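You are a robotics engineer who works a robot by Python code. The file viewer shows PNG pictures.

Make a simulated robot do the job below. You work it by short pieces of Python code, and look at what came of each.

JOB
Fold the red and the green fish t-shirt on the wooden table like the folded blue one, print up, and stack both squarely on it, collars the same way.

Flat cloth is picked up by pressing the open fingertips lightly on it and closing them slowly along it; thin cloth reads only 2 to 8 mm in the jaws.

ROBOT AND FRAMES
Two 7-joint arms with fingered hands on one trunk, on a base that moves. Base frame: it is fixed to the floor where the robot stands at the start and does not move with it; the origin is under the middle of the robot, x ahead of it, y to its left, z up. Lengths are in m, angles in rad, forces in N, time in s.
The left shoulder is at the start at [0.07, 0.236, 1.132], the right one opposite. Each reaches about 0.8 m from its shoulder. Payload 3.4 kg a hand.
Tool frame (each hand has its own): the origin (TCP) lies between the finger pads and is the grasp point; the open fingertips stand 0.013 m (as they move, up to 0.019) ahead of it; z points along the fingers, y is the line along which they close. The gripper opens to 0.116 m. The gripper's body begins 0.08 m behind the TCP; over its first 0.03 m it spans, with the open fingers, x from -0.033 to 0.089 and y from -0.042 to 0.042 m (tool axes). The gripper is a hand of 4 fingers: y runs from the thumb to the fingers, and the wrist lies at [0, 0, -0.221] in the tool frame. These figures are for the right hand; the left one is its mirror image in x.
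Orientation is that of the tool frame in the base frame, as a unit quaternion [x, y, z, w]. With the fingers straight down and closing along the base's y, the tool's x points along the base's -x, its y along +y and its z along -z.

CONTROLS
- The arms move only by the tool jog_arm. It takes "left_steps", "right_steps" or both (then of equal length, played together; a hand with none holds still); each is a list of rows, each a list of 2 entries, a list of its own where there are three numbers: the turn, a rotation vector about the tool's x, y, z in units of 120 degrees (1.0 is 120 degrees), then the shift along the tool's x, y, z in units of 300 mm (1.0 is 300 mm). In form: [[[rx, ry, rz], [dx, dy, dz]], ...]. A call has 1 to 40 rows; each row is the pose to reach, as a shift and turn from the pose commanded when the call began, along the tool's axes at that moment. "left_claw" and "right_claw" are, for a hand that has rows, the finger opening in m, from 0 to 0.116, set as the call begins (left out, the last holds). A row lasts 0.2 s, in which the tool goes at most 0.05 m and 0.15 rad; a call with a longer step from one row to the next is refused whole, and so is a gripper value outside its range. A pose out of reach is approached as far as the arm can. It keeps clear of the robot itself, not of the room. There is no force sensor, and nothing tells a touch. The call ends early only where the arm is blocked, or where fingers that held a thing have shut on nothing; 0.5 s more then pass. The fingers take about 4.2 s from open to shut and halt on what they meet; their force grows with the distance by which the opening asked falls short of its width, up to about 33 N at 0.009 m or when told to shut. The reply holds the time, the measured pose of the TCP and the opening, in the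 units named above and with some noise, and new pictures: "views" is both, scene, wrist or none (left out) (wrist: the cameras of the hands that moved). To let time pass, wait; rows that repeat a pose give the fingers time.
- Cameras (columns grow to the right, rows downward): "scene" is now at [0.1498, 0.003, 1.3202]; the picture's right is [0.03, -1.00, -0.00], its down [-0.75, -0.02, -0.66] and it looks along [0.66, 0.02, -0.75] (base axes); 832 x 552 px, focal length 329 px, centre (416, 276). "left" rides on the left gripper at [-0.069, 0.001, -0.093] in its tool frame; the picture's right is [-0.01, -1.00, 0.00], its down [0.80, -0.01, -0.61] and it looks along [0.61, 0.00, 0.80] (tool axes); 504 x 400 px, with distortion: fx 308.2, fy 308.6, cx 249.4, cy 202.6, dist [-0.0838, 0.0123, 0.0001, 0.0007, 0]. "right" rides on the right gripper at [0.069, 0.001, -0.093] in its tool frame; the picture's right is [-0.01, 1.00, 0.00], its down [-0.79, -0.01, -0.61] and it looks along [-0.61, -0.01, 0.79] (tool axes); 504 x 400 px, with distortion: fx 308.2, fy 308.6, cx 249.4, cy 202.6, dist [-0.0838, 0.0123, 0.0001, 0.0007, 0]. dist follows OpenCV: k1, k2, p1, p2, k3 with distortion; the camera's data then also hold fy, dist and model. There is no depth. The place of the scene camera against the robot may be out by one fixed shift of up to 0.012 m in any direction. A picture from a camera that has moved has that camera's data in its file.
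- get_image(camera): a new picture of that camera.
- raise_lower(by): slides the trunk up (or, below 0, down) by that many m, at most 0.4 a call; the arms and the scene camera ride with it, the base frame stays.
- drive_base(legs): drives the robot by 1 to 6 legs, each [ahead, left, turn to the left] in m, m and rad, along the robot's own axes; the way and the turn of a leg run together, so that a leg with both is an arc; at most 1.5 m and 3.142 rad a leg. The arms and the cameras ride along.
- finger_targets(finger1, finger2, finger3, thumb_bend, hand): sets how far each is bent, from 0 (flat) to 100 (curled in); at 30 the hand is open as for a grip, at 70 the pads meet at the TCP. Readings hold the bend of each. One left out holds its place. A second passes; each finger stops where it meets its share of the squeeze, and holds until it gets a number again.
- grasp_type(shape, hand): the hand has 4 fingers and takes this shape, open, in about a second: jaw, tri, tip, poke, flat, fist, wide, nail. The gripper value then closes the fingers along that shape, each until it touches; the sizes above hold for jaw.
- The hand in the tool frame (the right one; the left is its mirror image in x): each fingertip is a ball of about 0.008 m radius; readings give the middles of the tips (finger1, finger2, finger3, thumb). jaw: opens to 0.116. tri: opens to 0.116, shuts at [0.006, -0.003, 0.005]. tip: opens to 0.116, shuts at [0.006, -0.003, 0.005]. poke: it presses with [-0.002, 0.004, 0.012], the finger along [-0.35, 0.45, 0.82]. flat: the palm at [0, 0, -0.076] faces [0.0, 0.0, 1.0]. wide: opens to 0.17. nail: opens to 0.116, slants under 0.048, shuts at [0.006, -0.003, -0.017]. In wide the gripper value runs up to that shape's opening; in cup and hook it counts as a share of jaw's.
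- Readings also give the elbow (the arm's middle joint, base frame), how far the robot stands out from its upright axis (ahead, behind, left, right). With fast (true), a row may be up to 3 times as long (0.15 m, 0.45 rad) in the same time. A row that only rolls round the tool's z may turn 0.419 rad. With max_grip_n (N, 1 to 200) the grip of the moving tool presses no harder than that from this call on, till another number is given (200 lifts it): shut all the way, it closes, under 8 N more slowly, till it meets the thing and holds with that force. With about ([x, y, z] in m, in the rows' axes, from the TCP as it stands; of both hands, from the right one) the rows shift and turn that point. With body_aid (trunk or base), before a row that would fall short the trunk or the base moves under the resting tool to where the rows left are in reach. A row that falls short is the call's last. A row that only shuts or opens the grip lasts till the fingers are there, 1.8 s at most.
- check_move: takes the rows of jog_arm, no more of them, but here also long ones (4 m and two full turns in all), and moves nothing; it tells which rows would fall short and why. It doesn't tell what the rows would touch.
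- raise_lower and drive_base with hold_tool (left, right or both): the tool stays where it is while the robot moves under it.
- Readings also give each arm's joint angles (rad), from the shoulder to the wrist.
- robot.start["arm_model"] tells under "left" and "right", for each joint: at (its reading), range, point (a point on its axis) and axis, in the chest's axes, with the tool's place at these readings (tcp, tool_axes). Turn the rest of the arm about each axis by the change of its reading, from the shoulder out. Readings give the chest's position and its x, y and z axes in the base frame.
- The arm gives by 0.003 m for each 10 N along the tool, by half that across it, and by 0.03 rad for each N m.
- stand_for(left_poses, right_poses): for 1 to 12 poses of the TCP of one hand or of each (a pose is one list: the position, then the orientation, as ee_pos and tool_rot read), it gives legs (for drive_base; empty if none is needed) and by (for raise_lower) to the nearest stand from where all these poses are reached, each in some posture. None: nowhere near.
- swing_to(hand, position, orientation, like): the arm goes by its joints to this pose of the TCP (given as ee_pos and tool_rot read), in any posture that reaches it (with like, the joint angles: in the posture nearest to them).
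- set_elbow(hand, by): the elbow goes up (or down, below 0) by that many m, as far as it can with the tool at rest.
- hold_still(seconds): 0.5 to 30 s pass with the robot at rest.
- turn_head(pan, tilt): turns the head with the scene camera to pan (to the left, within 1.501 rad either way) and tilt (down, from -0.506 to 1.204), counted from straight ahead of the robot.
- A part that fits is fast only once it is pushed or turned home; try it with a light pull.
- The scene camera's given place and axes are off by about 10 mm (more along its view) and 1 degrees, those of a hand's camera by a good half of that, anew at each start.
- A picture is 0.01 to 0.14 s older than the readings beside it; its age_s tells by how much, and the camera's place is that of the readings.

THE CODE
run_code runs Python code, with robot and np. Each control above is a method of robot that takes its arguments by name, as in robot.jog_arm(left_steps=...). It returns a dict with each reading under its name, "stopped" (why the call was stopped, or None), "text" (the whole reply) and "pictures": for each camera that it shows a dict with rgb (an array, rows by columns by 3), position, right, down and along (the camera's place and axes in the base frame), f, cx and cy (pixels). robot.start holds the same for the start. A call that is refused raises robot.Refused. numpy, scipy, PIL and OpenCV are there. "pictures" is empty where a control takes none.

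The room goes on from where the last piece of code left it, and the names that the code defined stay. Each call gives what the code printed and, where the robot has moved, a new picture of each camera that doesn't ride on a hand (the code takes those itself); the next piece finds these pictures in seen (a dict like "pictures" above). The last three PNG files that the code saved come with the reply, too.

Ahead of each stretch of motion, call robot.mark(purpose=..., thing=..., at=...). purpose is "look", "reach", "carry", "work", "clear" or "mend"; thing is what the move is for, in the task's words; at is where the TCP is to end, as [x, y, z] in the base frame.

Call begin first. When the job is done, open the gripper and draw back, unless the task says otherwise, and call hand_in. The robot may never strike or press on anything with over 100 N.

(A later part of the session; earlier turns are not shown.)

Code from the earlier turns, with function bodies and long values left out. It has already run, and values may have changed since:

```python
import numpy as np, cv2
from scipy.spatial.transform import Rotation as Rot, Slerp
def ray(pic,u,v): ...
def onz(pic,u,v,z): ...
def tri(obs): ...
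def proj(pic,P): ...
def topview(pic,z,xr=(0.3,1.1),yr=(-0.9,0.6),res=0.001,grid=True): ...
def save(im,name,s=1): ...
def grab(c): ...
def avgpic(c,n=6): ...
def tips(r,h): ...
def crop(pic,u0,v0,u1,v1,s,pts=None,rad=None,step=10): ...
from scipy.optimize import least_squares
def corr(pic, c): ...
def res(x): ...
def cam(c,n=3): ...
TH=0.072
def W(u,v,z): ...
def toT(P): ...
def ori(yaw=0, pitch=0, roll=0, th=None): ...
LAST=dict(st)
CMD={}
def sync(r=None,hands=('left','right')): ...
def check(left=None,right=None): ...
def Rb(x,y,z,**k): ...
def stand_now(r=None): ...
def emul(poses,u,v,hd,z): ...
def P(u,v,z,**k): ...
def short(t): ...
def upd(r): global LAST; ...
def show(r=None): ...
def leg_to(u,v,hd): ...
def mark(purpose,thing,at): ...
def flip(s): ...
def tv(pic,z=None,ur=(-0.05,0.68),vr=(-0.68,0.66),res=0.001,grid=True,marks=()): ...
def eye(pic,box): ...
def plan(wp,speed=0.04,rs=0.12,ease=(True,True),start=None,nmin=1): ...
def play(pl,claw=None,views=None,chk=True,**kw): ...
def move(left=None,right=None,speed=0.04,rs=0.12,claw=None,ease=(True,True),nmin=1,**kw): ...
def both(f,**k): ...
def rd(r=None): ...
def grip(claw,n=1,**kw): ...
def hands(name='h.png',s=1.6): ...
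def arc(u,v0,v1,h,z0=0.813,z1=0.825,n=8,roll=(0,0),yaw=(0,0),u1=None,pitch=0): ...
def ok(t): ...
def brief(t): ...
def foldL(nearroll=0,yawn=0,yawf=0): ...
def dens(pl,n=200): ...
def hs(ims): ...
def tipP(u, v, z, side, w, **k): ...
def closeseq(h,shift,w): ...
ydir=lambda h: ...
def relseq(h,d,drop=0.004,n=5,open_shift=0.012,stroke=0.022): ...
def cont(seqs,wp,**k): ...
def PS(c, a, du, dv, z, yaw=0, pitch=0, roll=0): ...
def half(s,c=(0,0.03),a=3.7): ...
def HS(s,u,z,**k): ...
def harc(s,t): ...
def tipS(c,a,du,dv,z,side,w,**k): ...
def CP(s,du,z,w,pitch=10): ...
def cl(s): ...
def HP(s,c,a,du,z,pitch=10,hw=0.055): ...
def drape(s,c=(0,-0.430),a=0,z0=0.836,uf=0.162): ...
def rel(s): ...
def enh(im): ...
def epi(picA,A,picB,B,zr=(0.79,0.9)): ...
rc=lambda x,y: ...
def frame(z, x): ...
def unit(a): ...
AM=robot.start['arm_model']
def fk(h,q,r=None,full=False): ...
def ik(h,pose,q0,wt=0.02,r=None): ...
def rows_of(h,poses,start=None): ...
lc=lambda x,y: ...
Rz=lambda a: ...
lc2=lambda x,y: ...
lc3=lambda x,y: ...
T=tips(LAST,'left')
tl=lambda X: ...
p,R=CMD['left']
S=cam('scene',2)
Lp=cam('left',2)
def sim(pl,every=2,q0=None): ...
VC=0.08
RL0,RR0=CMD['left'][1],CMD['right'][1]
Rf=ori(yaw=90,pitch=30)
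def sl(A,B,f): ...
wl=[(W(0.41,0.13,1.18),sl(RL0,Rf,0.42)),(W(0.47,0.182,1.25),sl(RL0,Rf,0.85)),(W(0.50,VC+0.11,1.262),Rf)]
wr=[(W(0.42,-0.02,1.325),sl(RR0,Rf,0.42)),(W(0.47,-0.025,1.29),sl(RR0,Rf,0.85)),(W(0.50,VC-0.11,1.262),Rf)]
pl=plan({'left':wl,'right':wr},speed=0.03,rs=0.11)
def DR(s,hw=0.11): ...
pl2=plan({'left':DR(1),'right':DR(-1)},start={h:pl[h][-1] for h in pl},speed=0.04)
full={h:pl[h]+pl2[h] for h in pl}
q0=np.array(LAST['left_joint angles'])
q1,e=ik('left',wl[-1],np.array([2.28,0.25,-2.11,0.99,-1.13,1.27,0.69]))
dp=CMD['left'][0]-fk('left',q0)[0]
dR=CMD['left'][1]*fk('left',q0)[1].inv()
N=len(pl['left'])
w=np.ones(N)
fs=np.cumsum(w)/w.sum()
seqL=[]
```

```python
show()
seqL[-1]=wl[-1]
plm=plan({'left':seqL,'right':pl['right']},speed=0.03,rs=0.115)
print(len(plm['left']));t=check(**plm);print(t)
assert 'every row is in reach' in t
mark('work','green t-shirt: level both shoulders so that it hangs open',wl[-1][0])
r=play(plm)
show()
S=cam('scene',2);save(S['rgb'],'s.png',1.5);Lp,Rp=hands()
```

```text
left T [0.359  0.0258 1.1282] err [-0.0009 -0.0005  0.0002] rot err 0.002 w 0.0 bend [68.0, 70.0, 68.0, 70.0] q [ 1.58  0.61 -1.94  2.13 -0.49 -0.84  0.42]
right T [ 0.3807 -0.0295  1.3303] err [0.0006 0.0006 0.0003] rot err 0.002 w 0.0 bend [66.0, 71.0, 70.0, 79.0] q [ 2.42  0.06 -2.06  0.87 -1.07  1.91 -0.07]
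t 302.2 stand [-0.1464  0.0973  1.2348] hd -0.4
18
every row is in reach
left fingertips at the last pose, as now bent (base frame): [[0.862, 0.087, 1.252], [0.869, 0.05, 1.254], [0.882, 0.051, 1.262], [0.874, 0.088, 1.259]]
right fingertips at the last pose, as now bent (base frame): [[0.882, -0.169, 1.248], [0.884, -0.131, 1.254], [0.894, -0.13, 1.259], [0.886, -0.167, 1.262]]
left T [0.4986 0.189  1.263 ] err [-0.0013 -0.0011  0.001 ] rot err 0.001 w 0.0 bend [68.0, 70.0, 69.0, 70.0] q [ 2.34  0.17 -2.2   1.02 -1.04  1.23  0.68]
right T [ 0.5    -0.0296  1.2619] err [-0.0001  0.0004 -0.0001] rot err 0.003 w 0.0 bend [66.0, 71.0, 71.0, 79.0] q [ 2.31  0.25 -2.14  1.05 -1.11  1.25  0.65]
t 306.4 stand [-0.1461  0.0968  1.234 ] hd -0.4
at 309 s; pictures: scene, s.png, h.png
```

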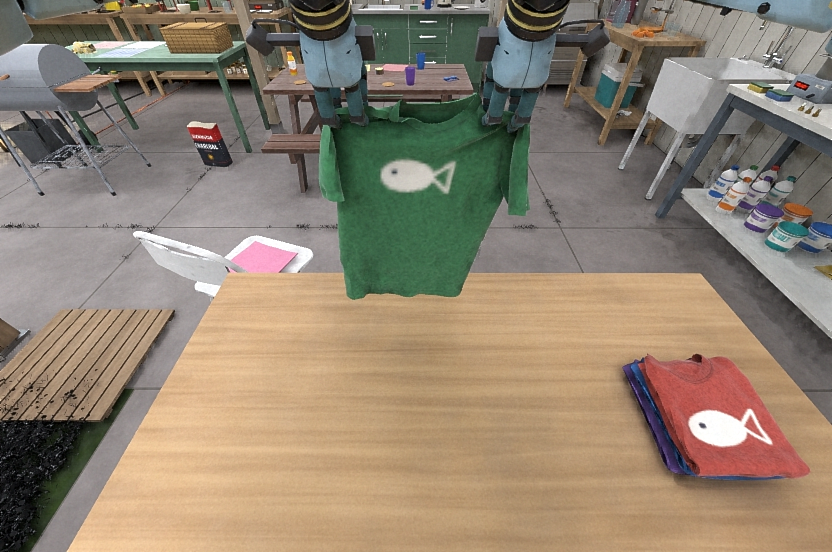

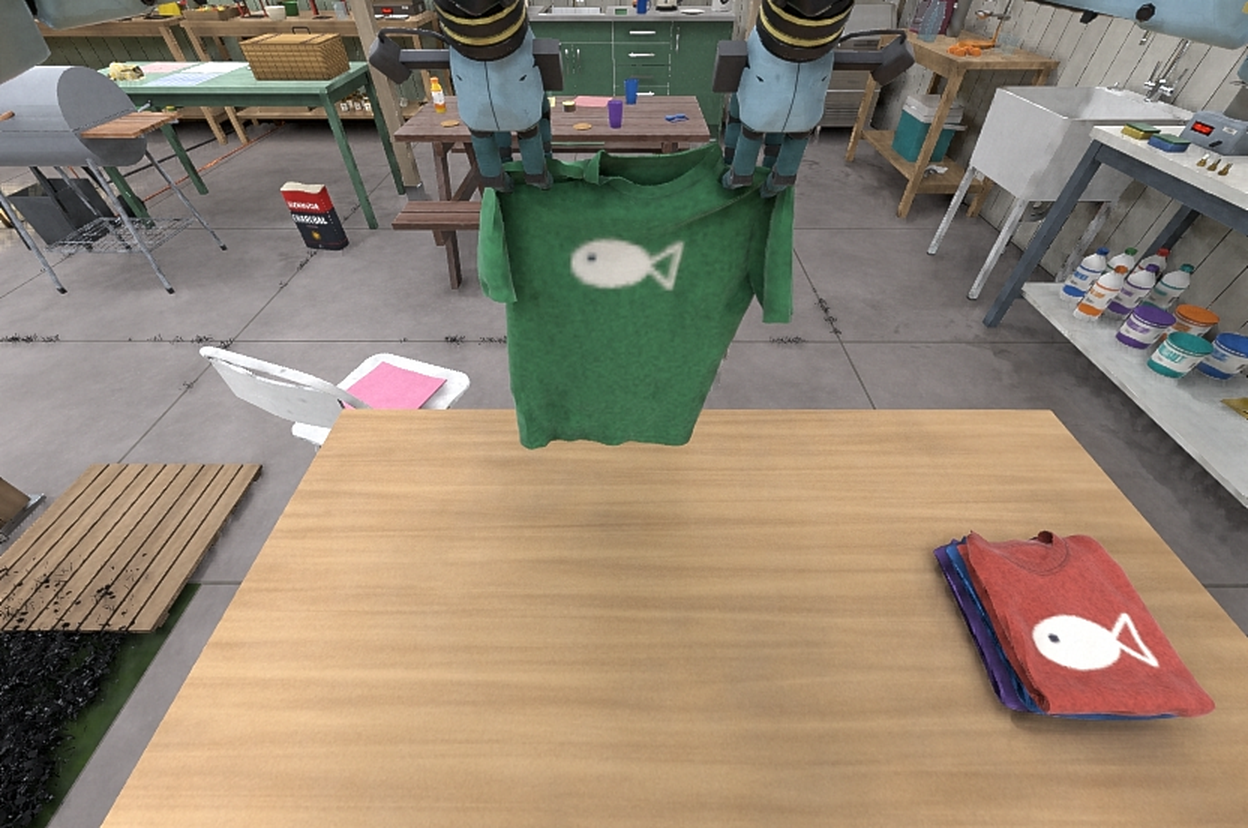

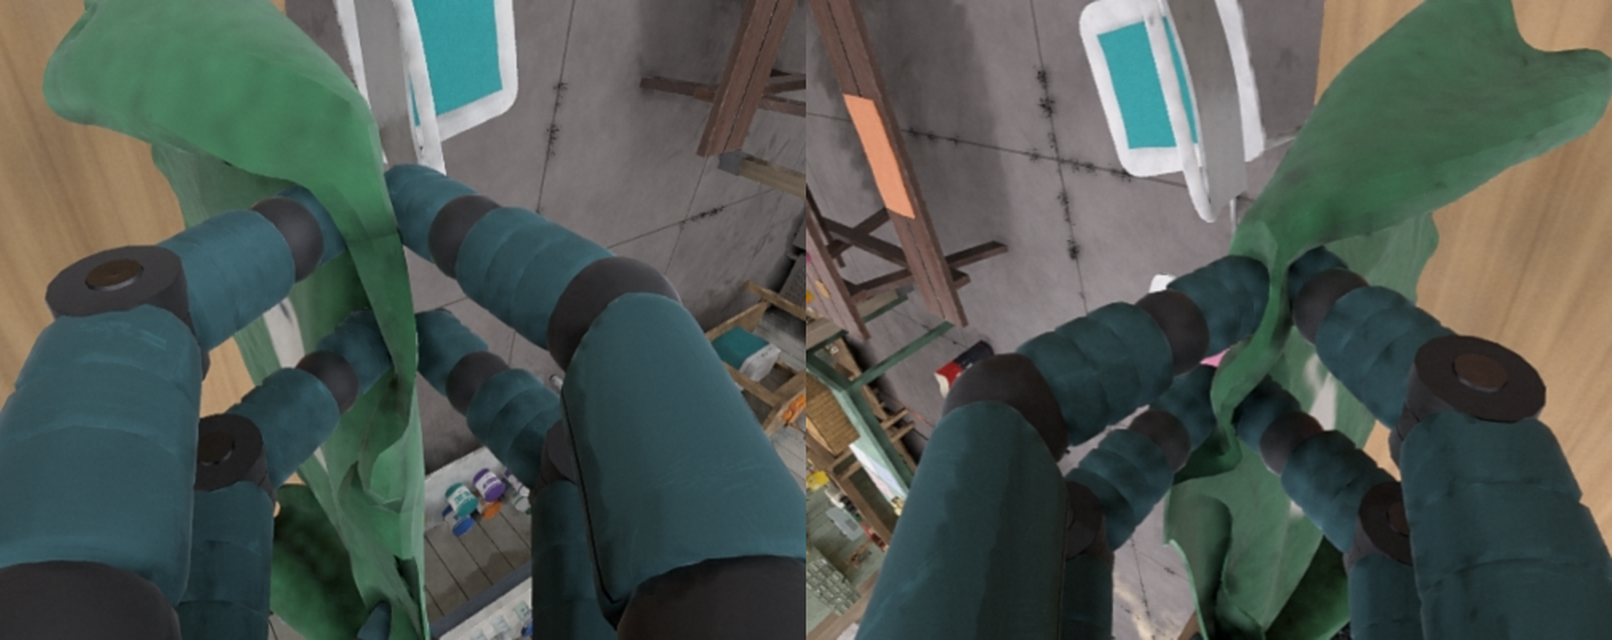

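```python
S=cam('scene',3);save(crop(S,300,70,550,320,5),'s.png')
# front view on the plane u=0.50
def onu(pic,px,py,u):
    o,d=ray(pic,px,py);a=toT(o);b=toT(o+d)-a;return (a+b*(u-a[0])/b[0]).round(3)
for n,uv in dict(eye=(394,172),hemL=(349,299),hemR=(460,296),hemM=(405,296),cuffL=(335,202),cuffR=(520,215),tail=(455,177),neckL=(400,101),neckR=(477,95)).items(): print(n,onu(S,*uv,0.505))
```

```text
eye [0.505 0.129 1.166]
hemL [0.505 0.251 0.839]
hemR [ 0.505 -0.012  0.851]
hemM [0.505 0.117 0.851]
cuffL [0.505 0.237 1.107]
cuffR [ 0.505 -0.101  1.08 ]
tail [0.505 0.026 1.157]
neckL [0.505 0.115 1.275]
neckR [0.505 0.006 1.284]
at 309 s; pictures: s.png
```

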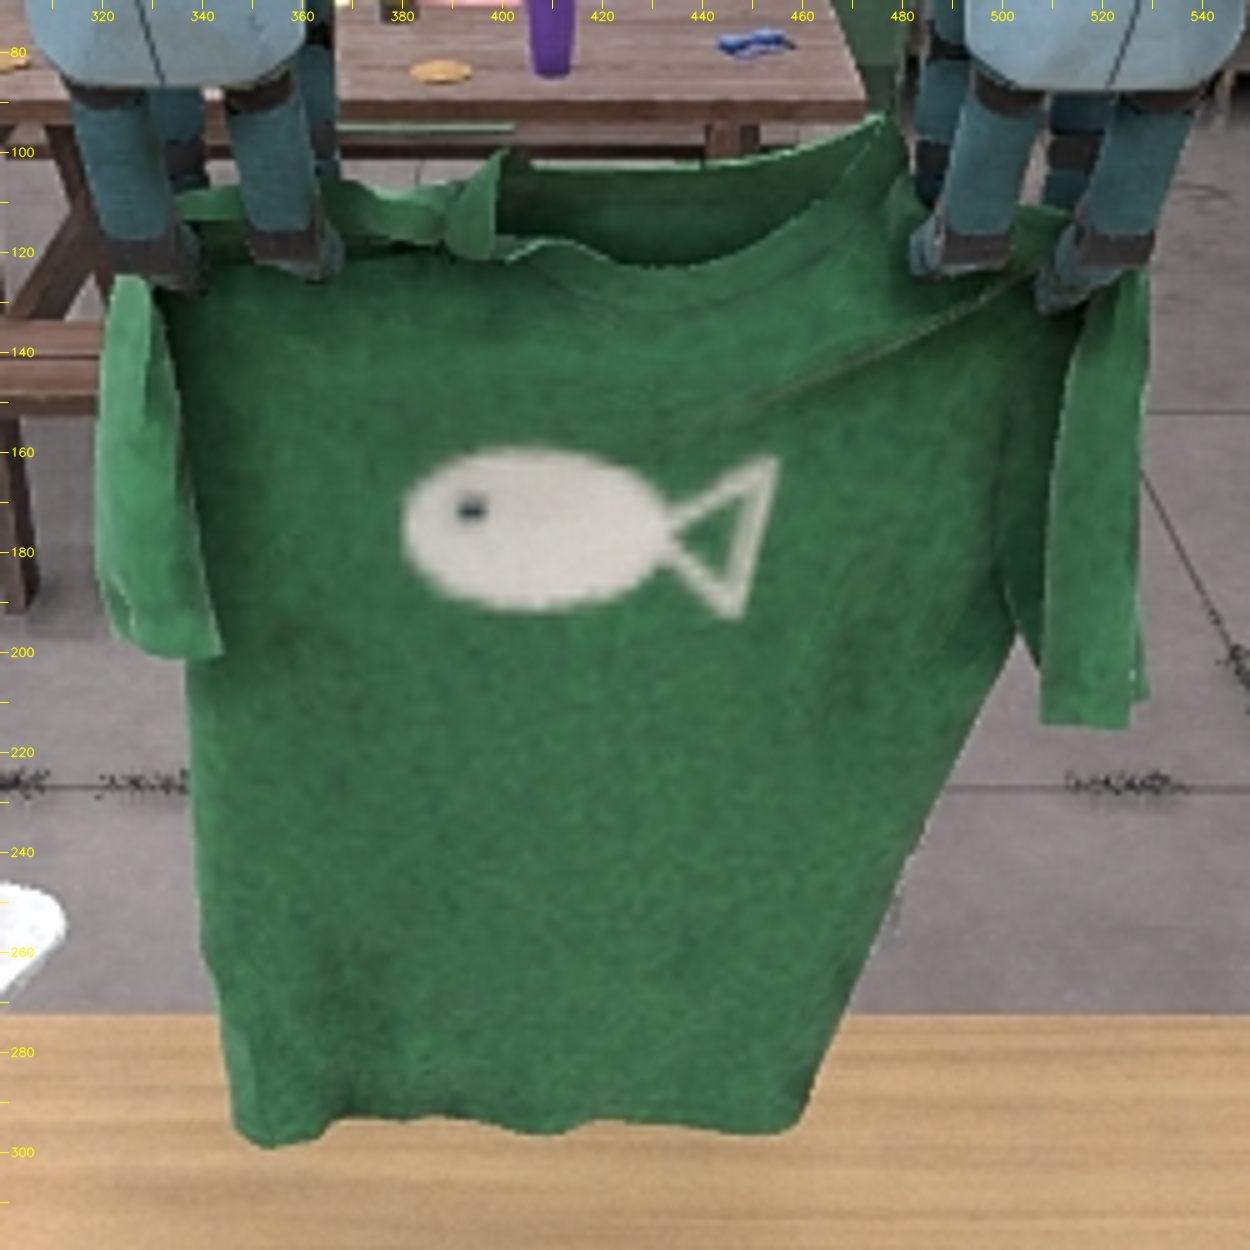

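```python
def GP(s,u,z,pitch,dy=25,hw=0.111,vc=VC,du=0.0,dz=0.0,roll=0): return P(u+s*du,vc+s*hw,z-s*dz,yaw=90-s*dy,pitch=pitch,roll=s*roll)
def D1(s): return [GP(s,0.525,1.245,30,dy=14,dz=0.004),GP(s,0.50,1.203,28,dy=24,dz=0.005),GP(s,0.42,1.125,24,dz=0.005,du=0.002),GP(s,0.315,1.025,18,dz=0.004,du=0.004)]
pl=plan({'left':D1(1),'right':D1(-1)},speed=0.03,rs=0.09);print(len(pl['left']))
mark('work','green t-shirt: lay it flat, print down',D1(1)[-1][0])
r=play(pl)
show()
S=cam('scene',2);save(crop(S,250,150,600,450,4),'s.png');Lp,Rp=hands()
```

```text
15
left T [0.3179 0.1899 1.0213] err [-0.001  -0.0012  0.0003] rot err 0.005 w 0.0 bend [68.0, 70.0, 69.0, 70.0] q [ 2.21  0.49 -2.24  2.03 -1.53  0.99  1.  ]
right T [ 0.3108 -0.0308  1.0291] err [-0.0002  0.0001  0.0001] rot err 0.006 w 0.0 bend [66.0, 71.0, 70.0, 78.0] q [ 2.19  0.64 -2.2   2.1  -1.58  1.06  0.94]
t 312.1 stand [-0.1465  0.0966  1.2338] hd -0.4
at 317 s; pictures: scene, s.png, h.png
```

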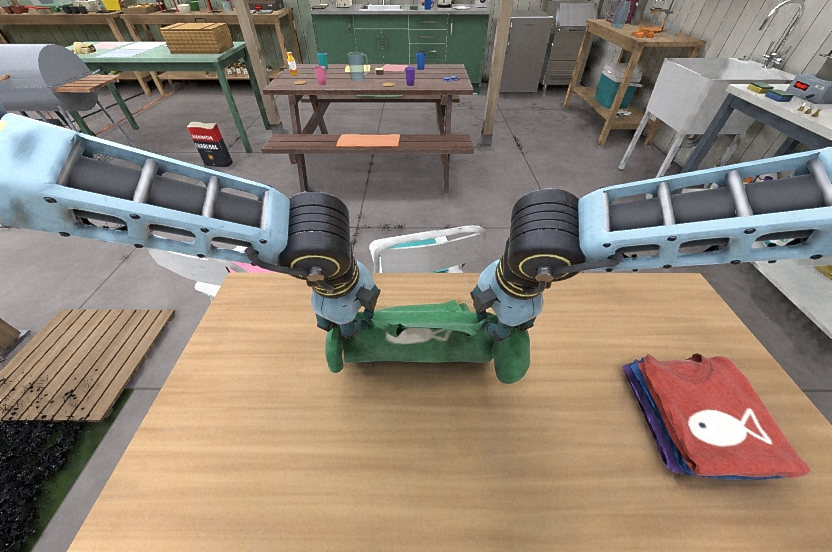

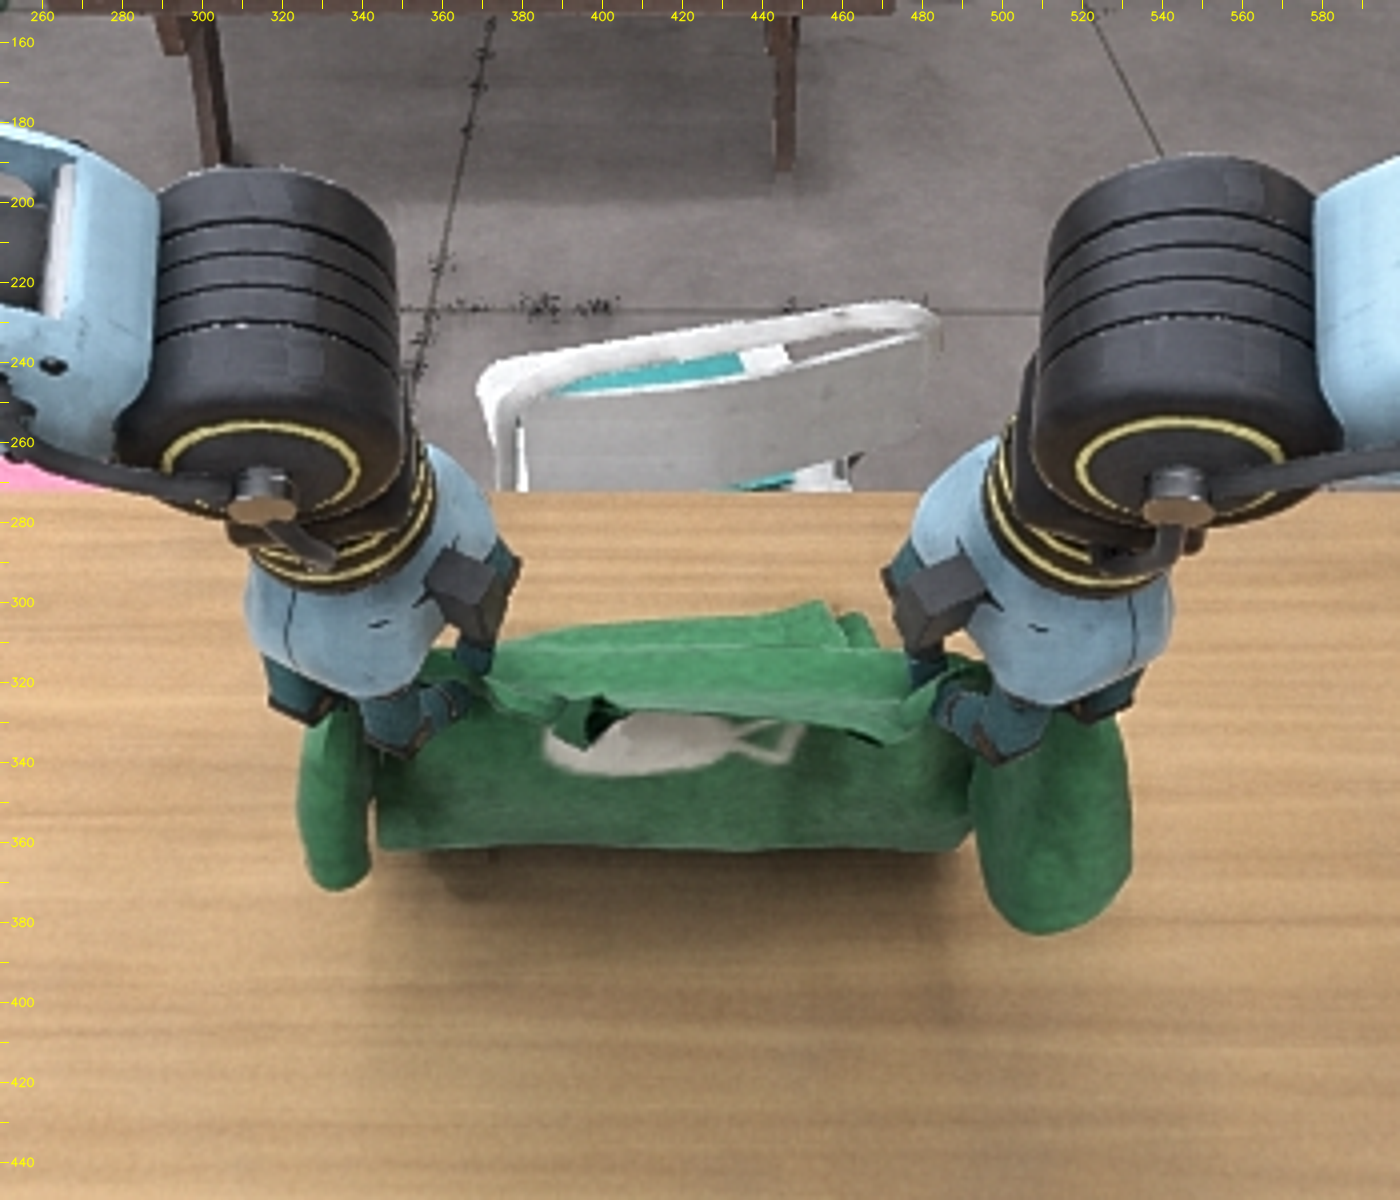

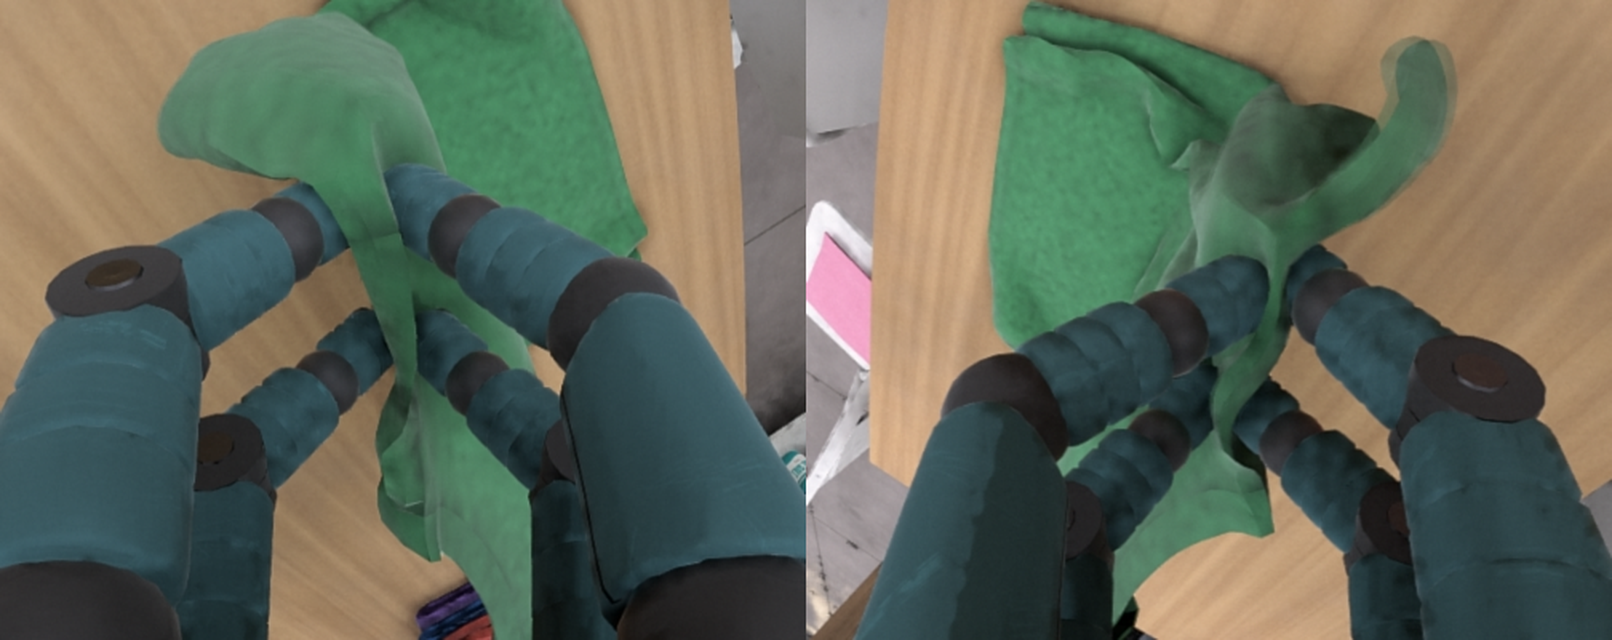

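```python
Lp=cam('left',3);Rp=cam('right',3);S=cam('scene',3)
a=tv(Lp,0.803,(0.2,0.65),(-0.2,0.35),0.0008);b=tv(Rp,0.803,(0.2,0.65),(-0.2,0.35),0.0008)
save(np.hstack([a,b]),'t.png');save(np.hstack([Lp['rgb'],Rp['rgb']]),'h.png',1.8)
```

```text
at 322 s; pictures: t.png, h.png
```

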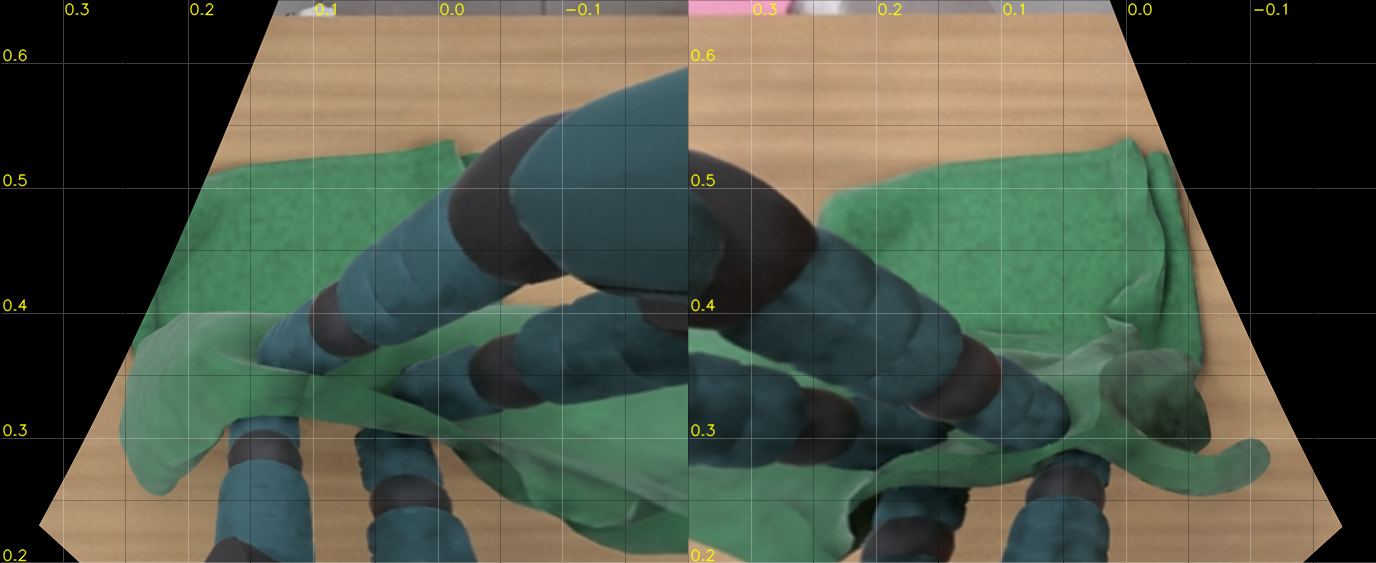

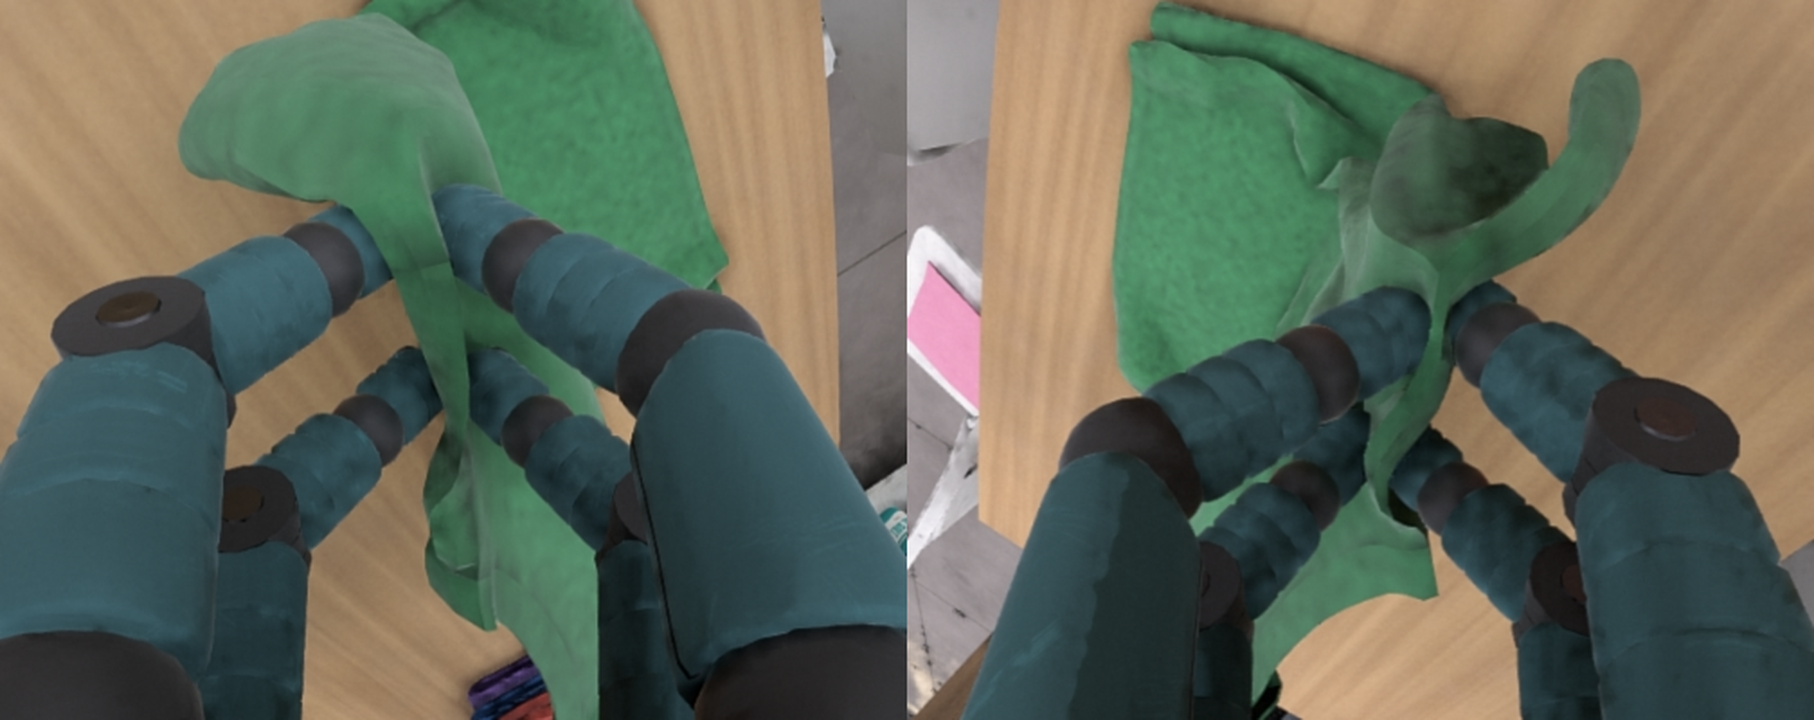

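```python
save(crop(S,300,290,560,400,6),'s.png')
save(np.hstack([crop(Lp,70,0,290,160,4),crop(Rp,220,0,440,160,4)]),'h.png')
for n,o in dict(R=[(S,511,381),(Rp,395,36)],L=[(S,334,371),(Lp,102,80)]).items():
    X,e=tri(o);print(n,toT(X),e)
print(toT(Rp['position']),toT(Lp['position']),toT(S['position']))
```

```text
R [ 0.2931 -0.1018  0.8413] [0.01, 0.01]
L [0.2796 0.2351 0.9093] [0.001, 0.001]
[ 0.3156 -0.0979  1.1205] [0.3165 0.2456 1.1163] [-0.0047  0.0917  1.4355]
at 322 s; pictures: s.png, h.png
```

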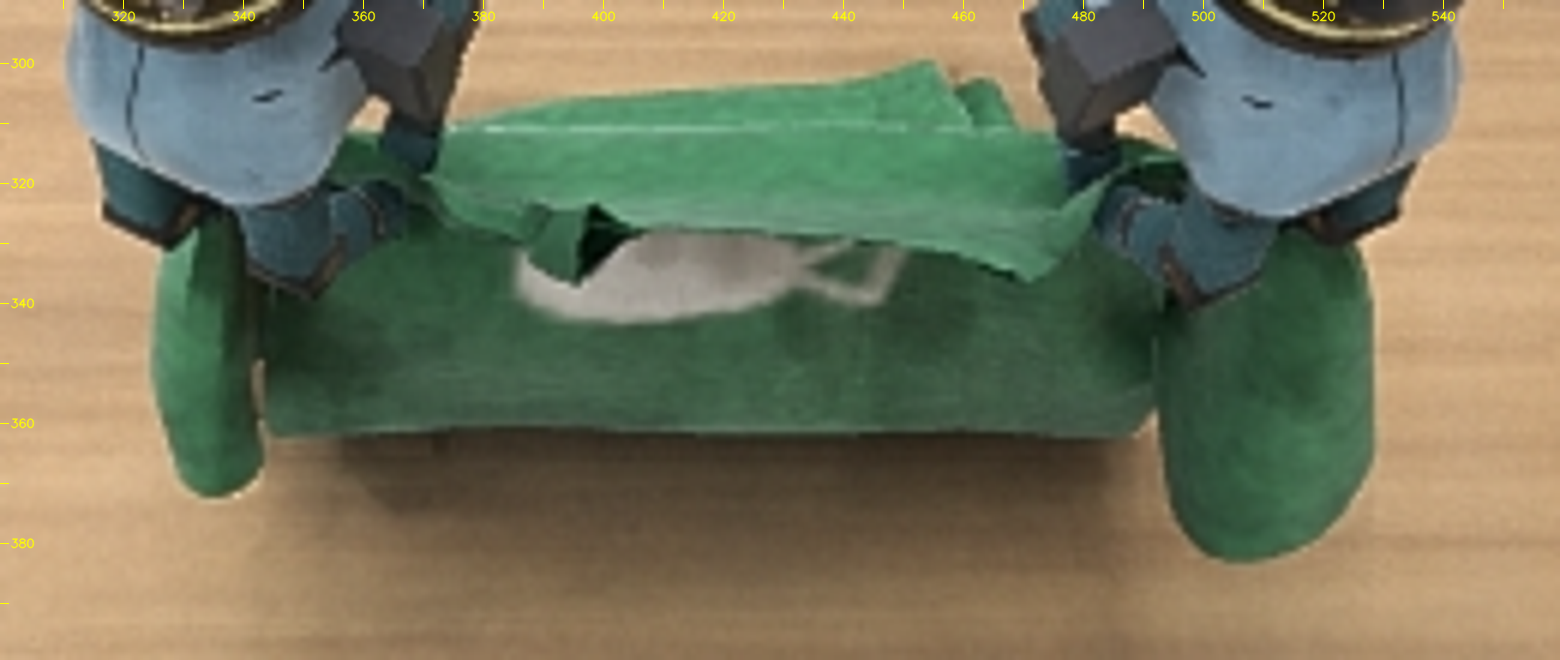

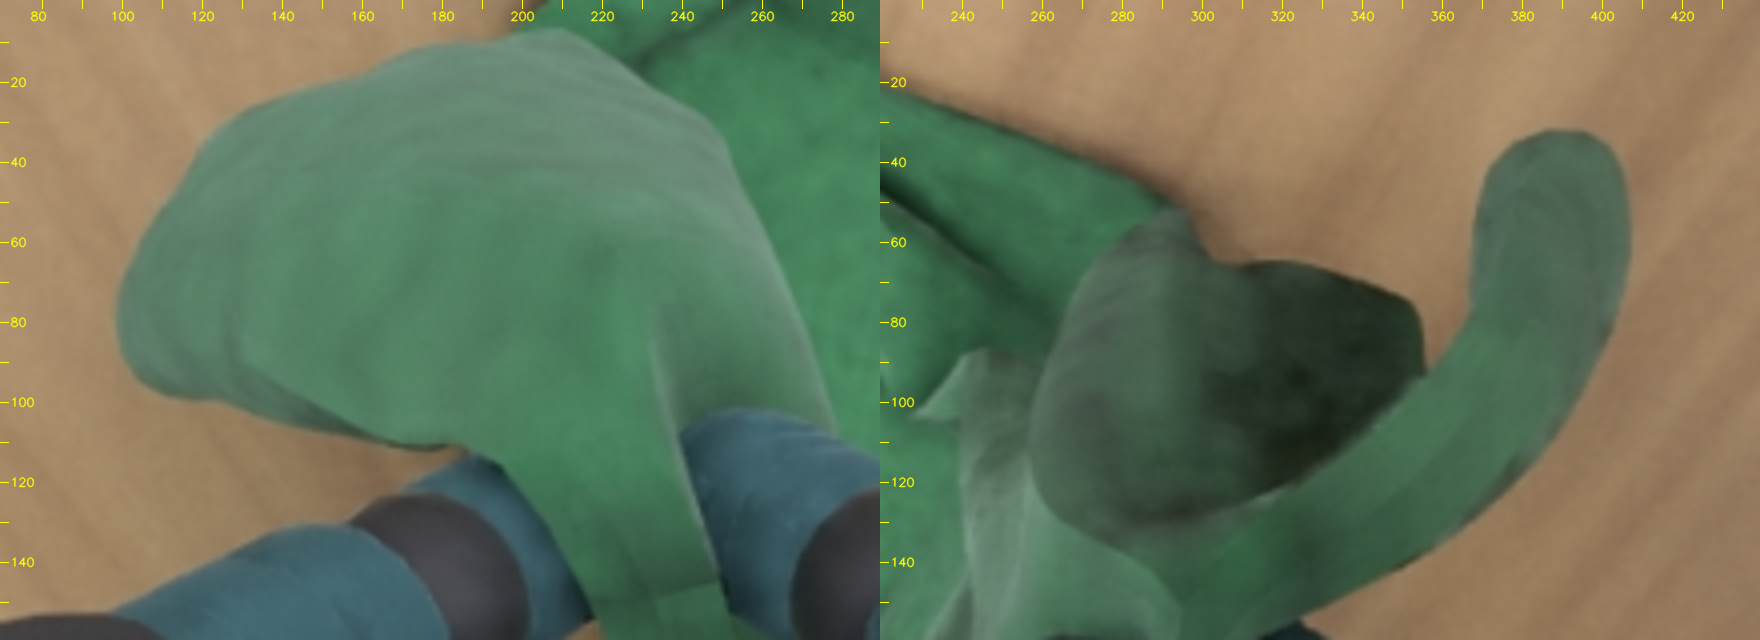

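```python
for pe in (5,12,18,25):
    def D2(s): return [GP(s,0.255,0.982,18,dz=0.002,du=0.005,roll=5),GP(s,0.197,0.935,18,dy=18,du=0.006,roll=10),GP(s,0.143,0.876,min(18,pe+6),dy=8,hw=0.082,du=0.007,roll=8),GP(s,0.10,0.84,pe,dy=0,hw=0.088,du=0.008,roll=3),GP(s,0.08,0.826,pe,dy=-5,hw=0.11,du=0.008)]
    pl=plan({'left':D2(1),'right':D2(-1)},speed=0.026,rs=0.09);print(pe,len(pl['left']),check(**pl)[:400])
    q=np.array(LAST['right_joint angles'])
    for ps in pl['right']: q,e=ik('right',ps,q)
    print(q.round(2),e,toT(fk('right',q,full=True)[2][3]))
```

```text
5 15 every row is in reach
left fingertips at the last pose, as now bent (base frame): [[0.447, 0.056, 0.818], [0.458, 0.02, 0.819], [0.473, 0.022, 0.82], [0.461, 0.059, 0.819]]
right fingertips at the last pose, as now bent (base frame): [[0.448, -0.2, 0.816], [0.455, -0.162, 0.82], [0.467, -0.162, 0.82], [0.457, -0.199, 0.827]]
[ 1.61  0.48 -2.46  2.43 -2.37  1.07  2.27] 4.150109576418244e-05 [ 0.1694 -0.2516  1.2206]
12 15 every row is in reach
left fingertips at the last pose, as now bent (base frame): [[0.448, 0.056, 0.817], [0.459, 0.02, 0.818], [0.473, 0.022, 0.822], [0.461, 0.059, 0.82]]
right fingertips at the last pose, as now bent (base frame): [[0.449, -0.2, 0.815], [0.456, -0.162, 0.82], [0.467, -0.162, 0.821], [0.457, -0.199, 0.826]]
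[ 1.57  0.42 -2.49  2.47 -2.55  1.2   2.43] 4.3092278166397306e-05 [ 0.1747 -0.2368  1.2103]
18 15 every row is in reach
left fingertips at the last pose, as now bent (base frame): [[0.449, 0.057, 0.816], [0.459, 0.02, 0.818], [0.473, 0.022, 0.823], [0.462, 0.059, 0.82]]
right fingertips at the last pose, as now bent (base frame): [[0.451, -0.2, 0.813], [0.457, -0.162, 0.819], [0.468, -0.162, 0.822], [0.457, -0.199, 0.826]]
[ 1.53  0.34 -2.53  2.49 -2.67  1.32  2.56] 4.1783575477403736e-05 [ 0.1797 -0.2184  1.1994]
25 15 every row is in reach
left fingertips at the last pose, as now bent (base frame): [[0.45, 0.057, 0.814], [0.46, 0.02, 0.818], [0.474, 0.022, 0.824], [0.463, 0.059, 0.82]]
right fingertips at the last pose, as now bent (base frame): [[0.452, -0.199, 0.812], [0.458, -0.162, 0.819], [0.468, -0.162, 0.823], [0.457, -0.199, 0.826]]
[ 1.45  0.27 -2.57  2.49 -2.79  1.49  2.66] 9.34394949053308e-05 [ 0.1807 -0.201   1.1779]
at 322 s; pictures: scene
```

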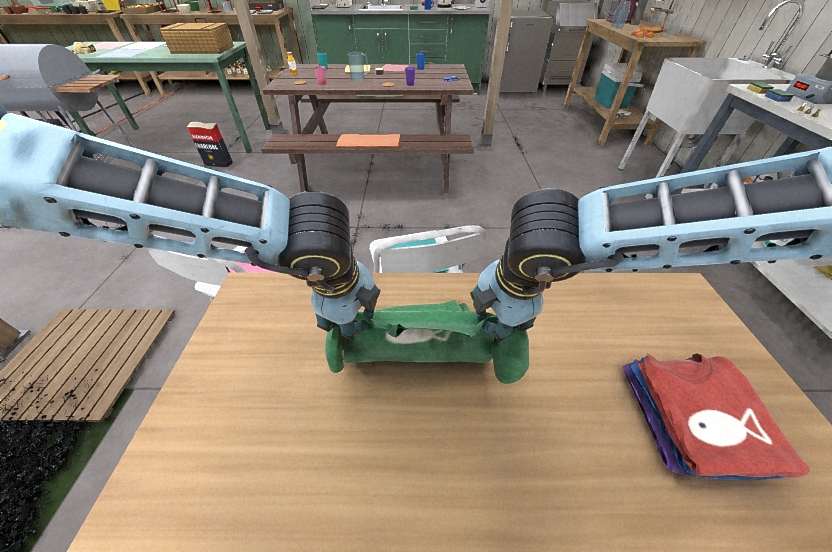

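```python
pe=12
def D2(s): return [GP(s,0.255,0.982,18,dz=0.002,du=0.006,roll=5),GP(s,0.198,0.935,18,dy=18,du=0.008,roll=10),GP(s,0.146,0.876,18,dy=8,hw=0.082,du=0.009,roll=8),GP(s,0.106,0.842,pe+2,dy=0,hw=0.088,du=0.01,roll=3),GP(s,0.087,0.829,pe,dy=-5,hw=0.11,du=0.01)]
pl=plan({'left':D2(1),'right':D2(-1)},speed=0.026,rs=0.09)
mark('work','green t-shirt: lay it flat, print down',D2(1)[-1][0])
r=play(pl)
show()
S=cam('scene',2);Lp,Rp=hands();save(tv(S,0.803,(0.0,0.6),(-0.3,0.45),0.0007),'t.png')
```

```text
left T [0.0964 0.1888 0.8286] err [-0.0005 -0.0013 -0.0004] rot err 0.006 w 0.0 bend [68.0, 70.0, 69.0, 70.0] q [ 1.62  0.29 -2.42  2.39 -2.4   1.15  2.44]
right T [ 0.0765 -0.0305  0.83  ] err [-0.0005 -0.0005  0.001 ] rot err 0.002 w 0.0 bend [66.0, 71.0, 70.0, 78.0] q [ 1.55  0.47 -2.46  2.48 -2.54  1.22  2.38]
t 325.4 stand [-0.1473  0.0966  1.233 ] hd -0.4
at 327 s; pictures: scene, h.png, t.png
```

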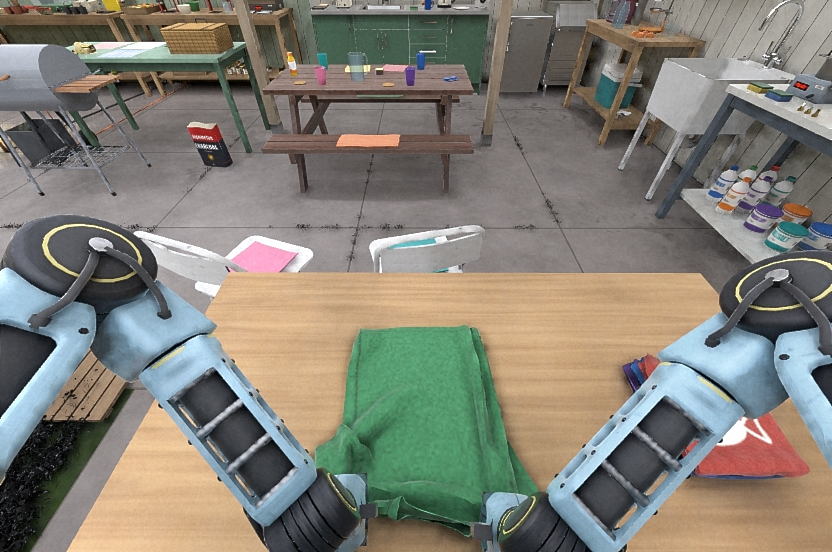

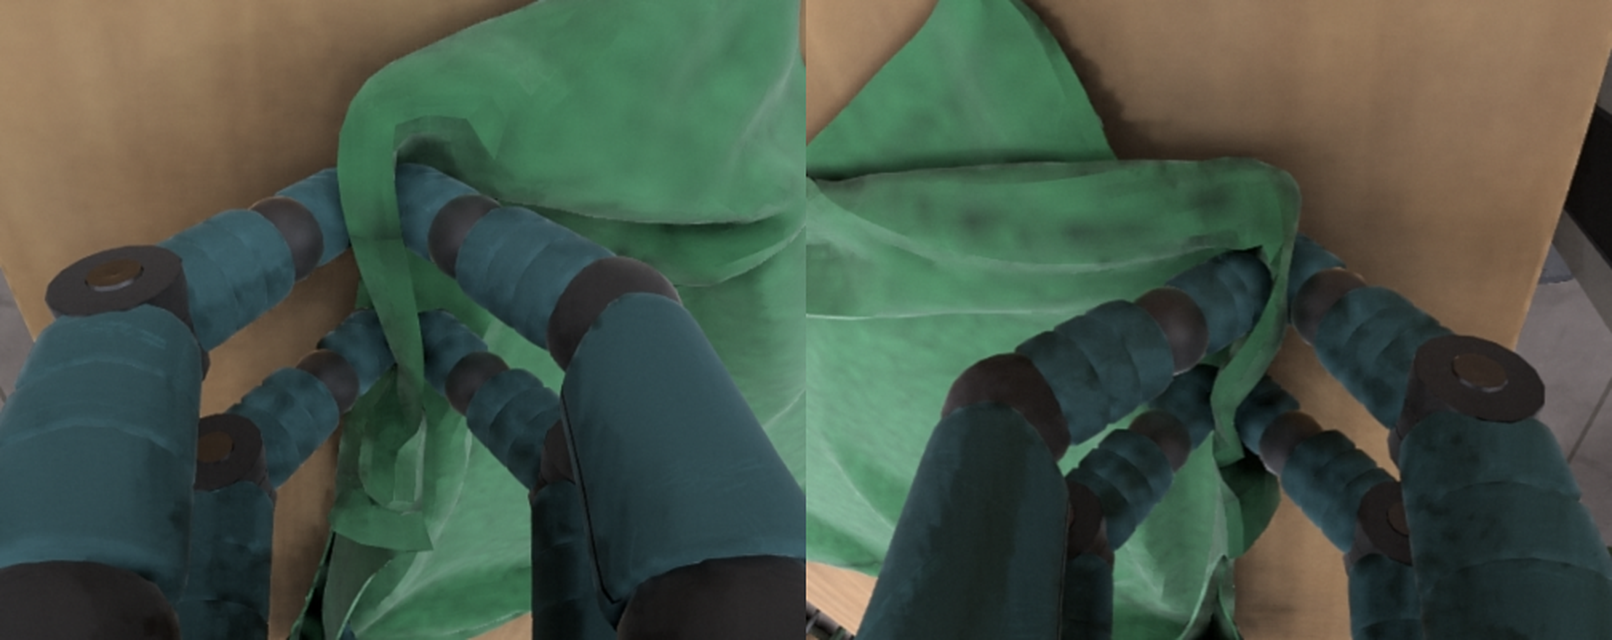

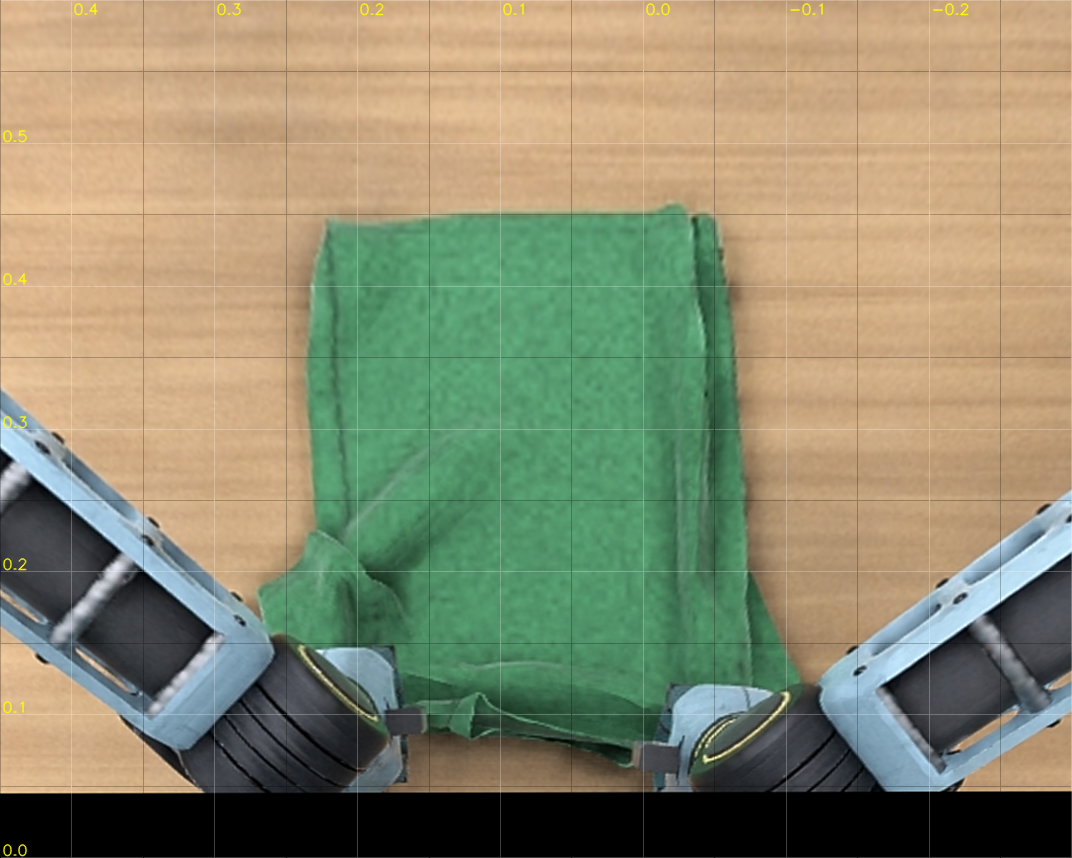

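```python
def REL(s):
    k=dict(dy=-5,hw=0.11,du=0.01)
    return [GP(s,0.084,0.828,10,**k),GP(s,0.080,0.827,7,**k),GP(s,0.076,0.826,4,**k),GP(s,0.072,0.826,1,**k),GP(s,0.066,0.826,-2,**k),GP(s,0.056,0.826,-6,**k),GP(s,0.044,0.829,-10,**k),GP(s,0.035,0.84,-13,**k)]
def UP(s): return [GP(s,0.04,0.875,-15,dy=0,hw=0.125),GP(s,0.10,0.93,-10,dy=0,hw=0.21),GP(s,0.17,0.95,0,dy=0,hw=0.30)]
pl=cont({'left':REL(1),'right':REL(-1)},{'left':UP(1),'right':UP(-1)})
print(len(pl['left']),check(**pl)[:300])
mark('clear','green t-shirt',UP(1)[-1][0])
r=play(pl,claw={'left':0.036,'right':0.036})
r=upd(robot.turn_head(pan=0,tilt=1.12))
show()
S=cam('scene',3);T=tv(S,0.803,(-0.04,0.56),(-0.3,0.45),0.0006);save(T,'t.png');Lp,Rp=hands()
```

```text
16 right hand would fall short: row 11 (row 11: joint 4 at its end (1 is at the shoulder); short by 0.02 m and 0.017 rad; another posture of the arm reaches the last pose; with body_aid the robot looks for a place from which the rows are in reach)
left fingertips at the last pose, as now bent (base fra
Traceback (most recent call last):
  File "code94", line 8, in <module>
    r=play(pl,claw={'left':0.036,'right':0.036})
  File "code9", line 29, in play
    if 'every row is in reach' not in t or 'fall short' in t: raise RuntimeError(t)
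                                                              ^^^^^^^^^^^^^^^^^^^^^
RuntimeError: right hand would fall short: row 11 (row 11: joint 4 at its end (1 is at the shoulder); short by 0.02 m and 0.017 rad; another posture of the arm reaches the last pose; with body_aid the robot looks for a place from which the rows are in reach)
left fingertips at the last pose, as now bent (base frame): [[0.516, 0.253, 0.943], [0.523, 0.215, 0.943], [0.538, 0.216, 0.943], [0.53, 0.254, 0.943]]
right fingertips at the last pose, as now bent (base frame): [[0.56, -0.383, 0.941], [0.565, -0.345, 0.944], [0.576, -0.344, 0.943], [0.57, -0.381, 0.951]]
at 327 s; pictures: scene
```

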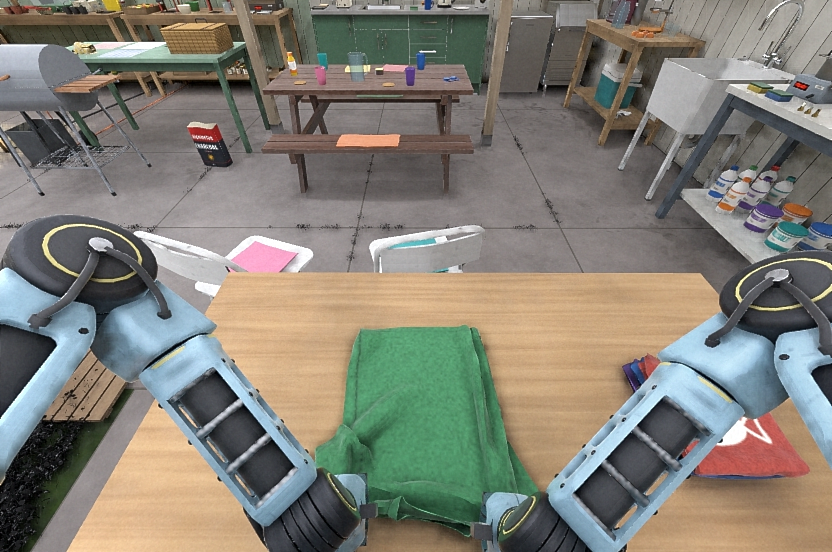

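```python
def REL(s):
    k=dict(dy=-5,hw=0.11,du=0.01)
    return [GP(s,0.084,0.828,9,**k),GP(s,0.080,0.827,5,**k),GP(s,0.076,0.826,1,**k),GP(s,0.072,0.826,-3,**k),GP(s,0.066,0.826,-7,**k),GP(s,0.056,0.826,-12,**k),GP(s,0.045,0.829,-17,**k),GP(s,0.038,0.84,-22,**k)]
def UP(s): return [GP(s,0.055,0.875,-25,dy=0,hw=0.12),GP(s,0.14,0.915,-18,dy=0,hw=0.19),GP(s,0.23,0.93,-5,dy=0,hw=0.28)]
pl=cont({'left':REL(1),'right':REL(-1)},{'left':UP(1),'right':UP(-1)})
print(len(pl['left']),check(**pl)[:300])
mark('clear','green t-shirt',UP(1)[-1][0])
r=play(pl,claw={'left':0.036,'right':0.036})
r=upd(robot.turn_head(pan=0,tilt=1.12))
show()
S=cam('scene',3);T=tv(S,0.803,(-0.04,0.56),(-0.3,0.45),0.0006);save(T,'t.png');Lp,Rp=hands()
```

```text
16 every row is in reach
left fingertips at the last pose, as now bent (base frame): [[0.577, 0.237, 0.924], [0.584, 0.2, 0.924], [0.599, 0.201, 0.923], [0.59, 0.238, 0.923]]
right fingertips at the last pose, as now bent (base frame): [[0.618, -0.359, 0.922], [0.623, -0.321, 0.925], [0.633, -0.32, 0.9
left T [0.2302 0.3599 0.9293] err [ 0.0002 -0.0001 -0.0007] rot err 0.004 w 0.0364 bend [58.0, 57.0, 58.0, 57.0] q [ 1.8   1.16 -2.11  2.1  -1.59  1.29  0.92]
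right T [ 0.2295 -0.1988  0.93  ] err [-0.0006  0.0011  0.    ] rot err 0.005 w 0.0361 bend [58.0, 58.0, 58.0, 57.0] q [ 1.78  1.24 -2.08  2.07 -1.6   1.32  0.81]
t 332.8 stand [-0.1473  0.0968  1.2366] hd -0.4
at 333 s; pictures: scene, t.png, h.png
```

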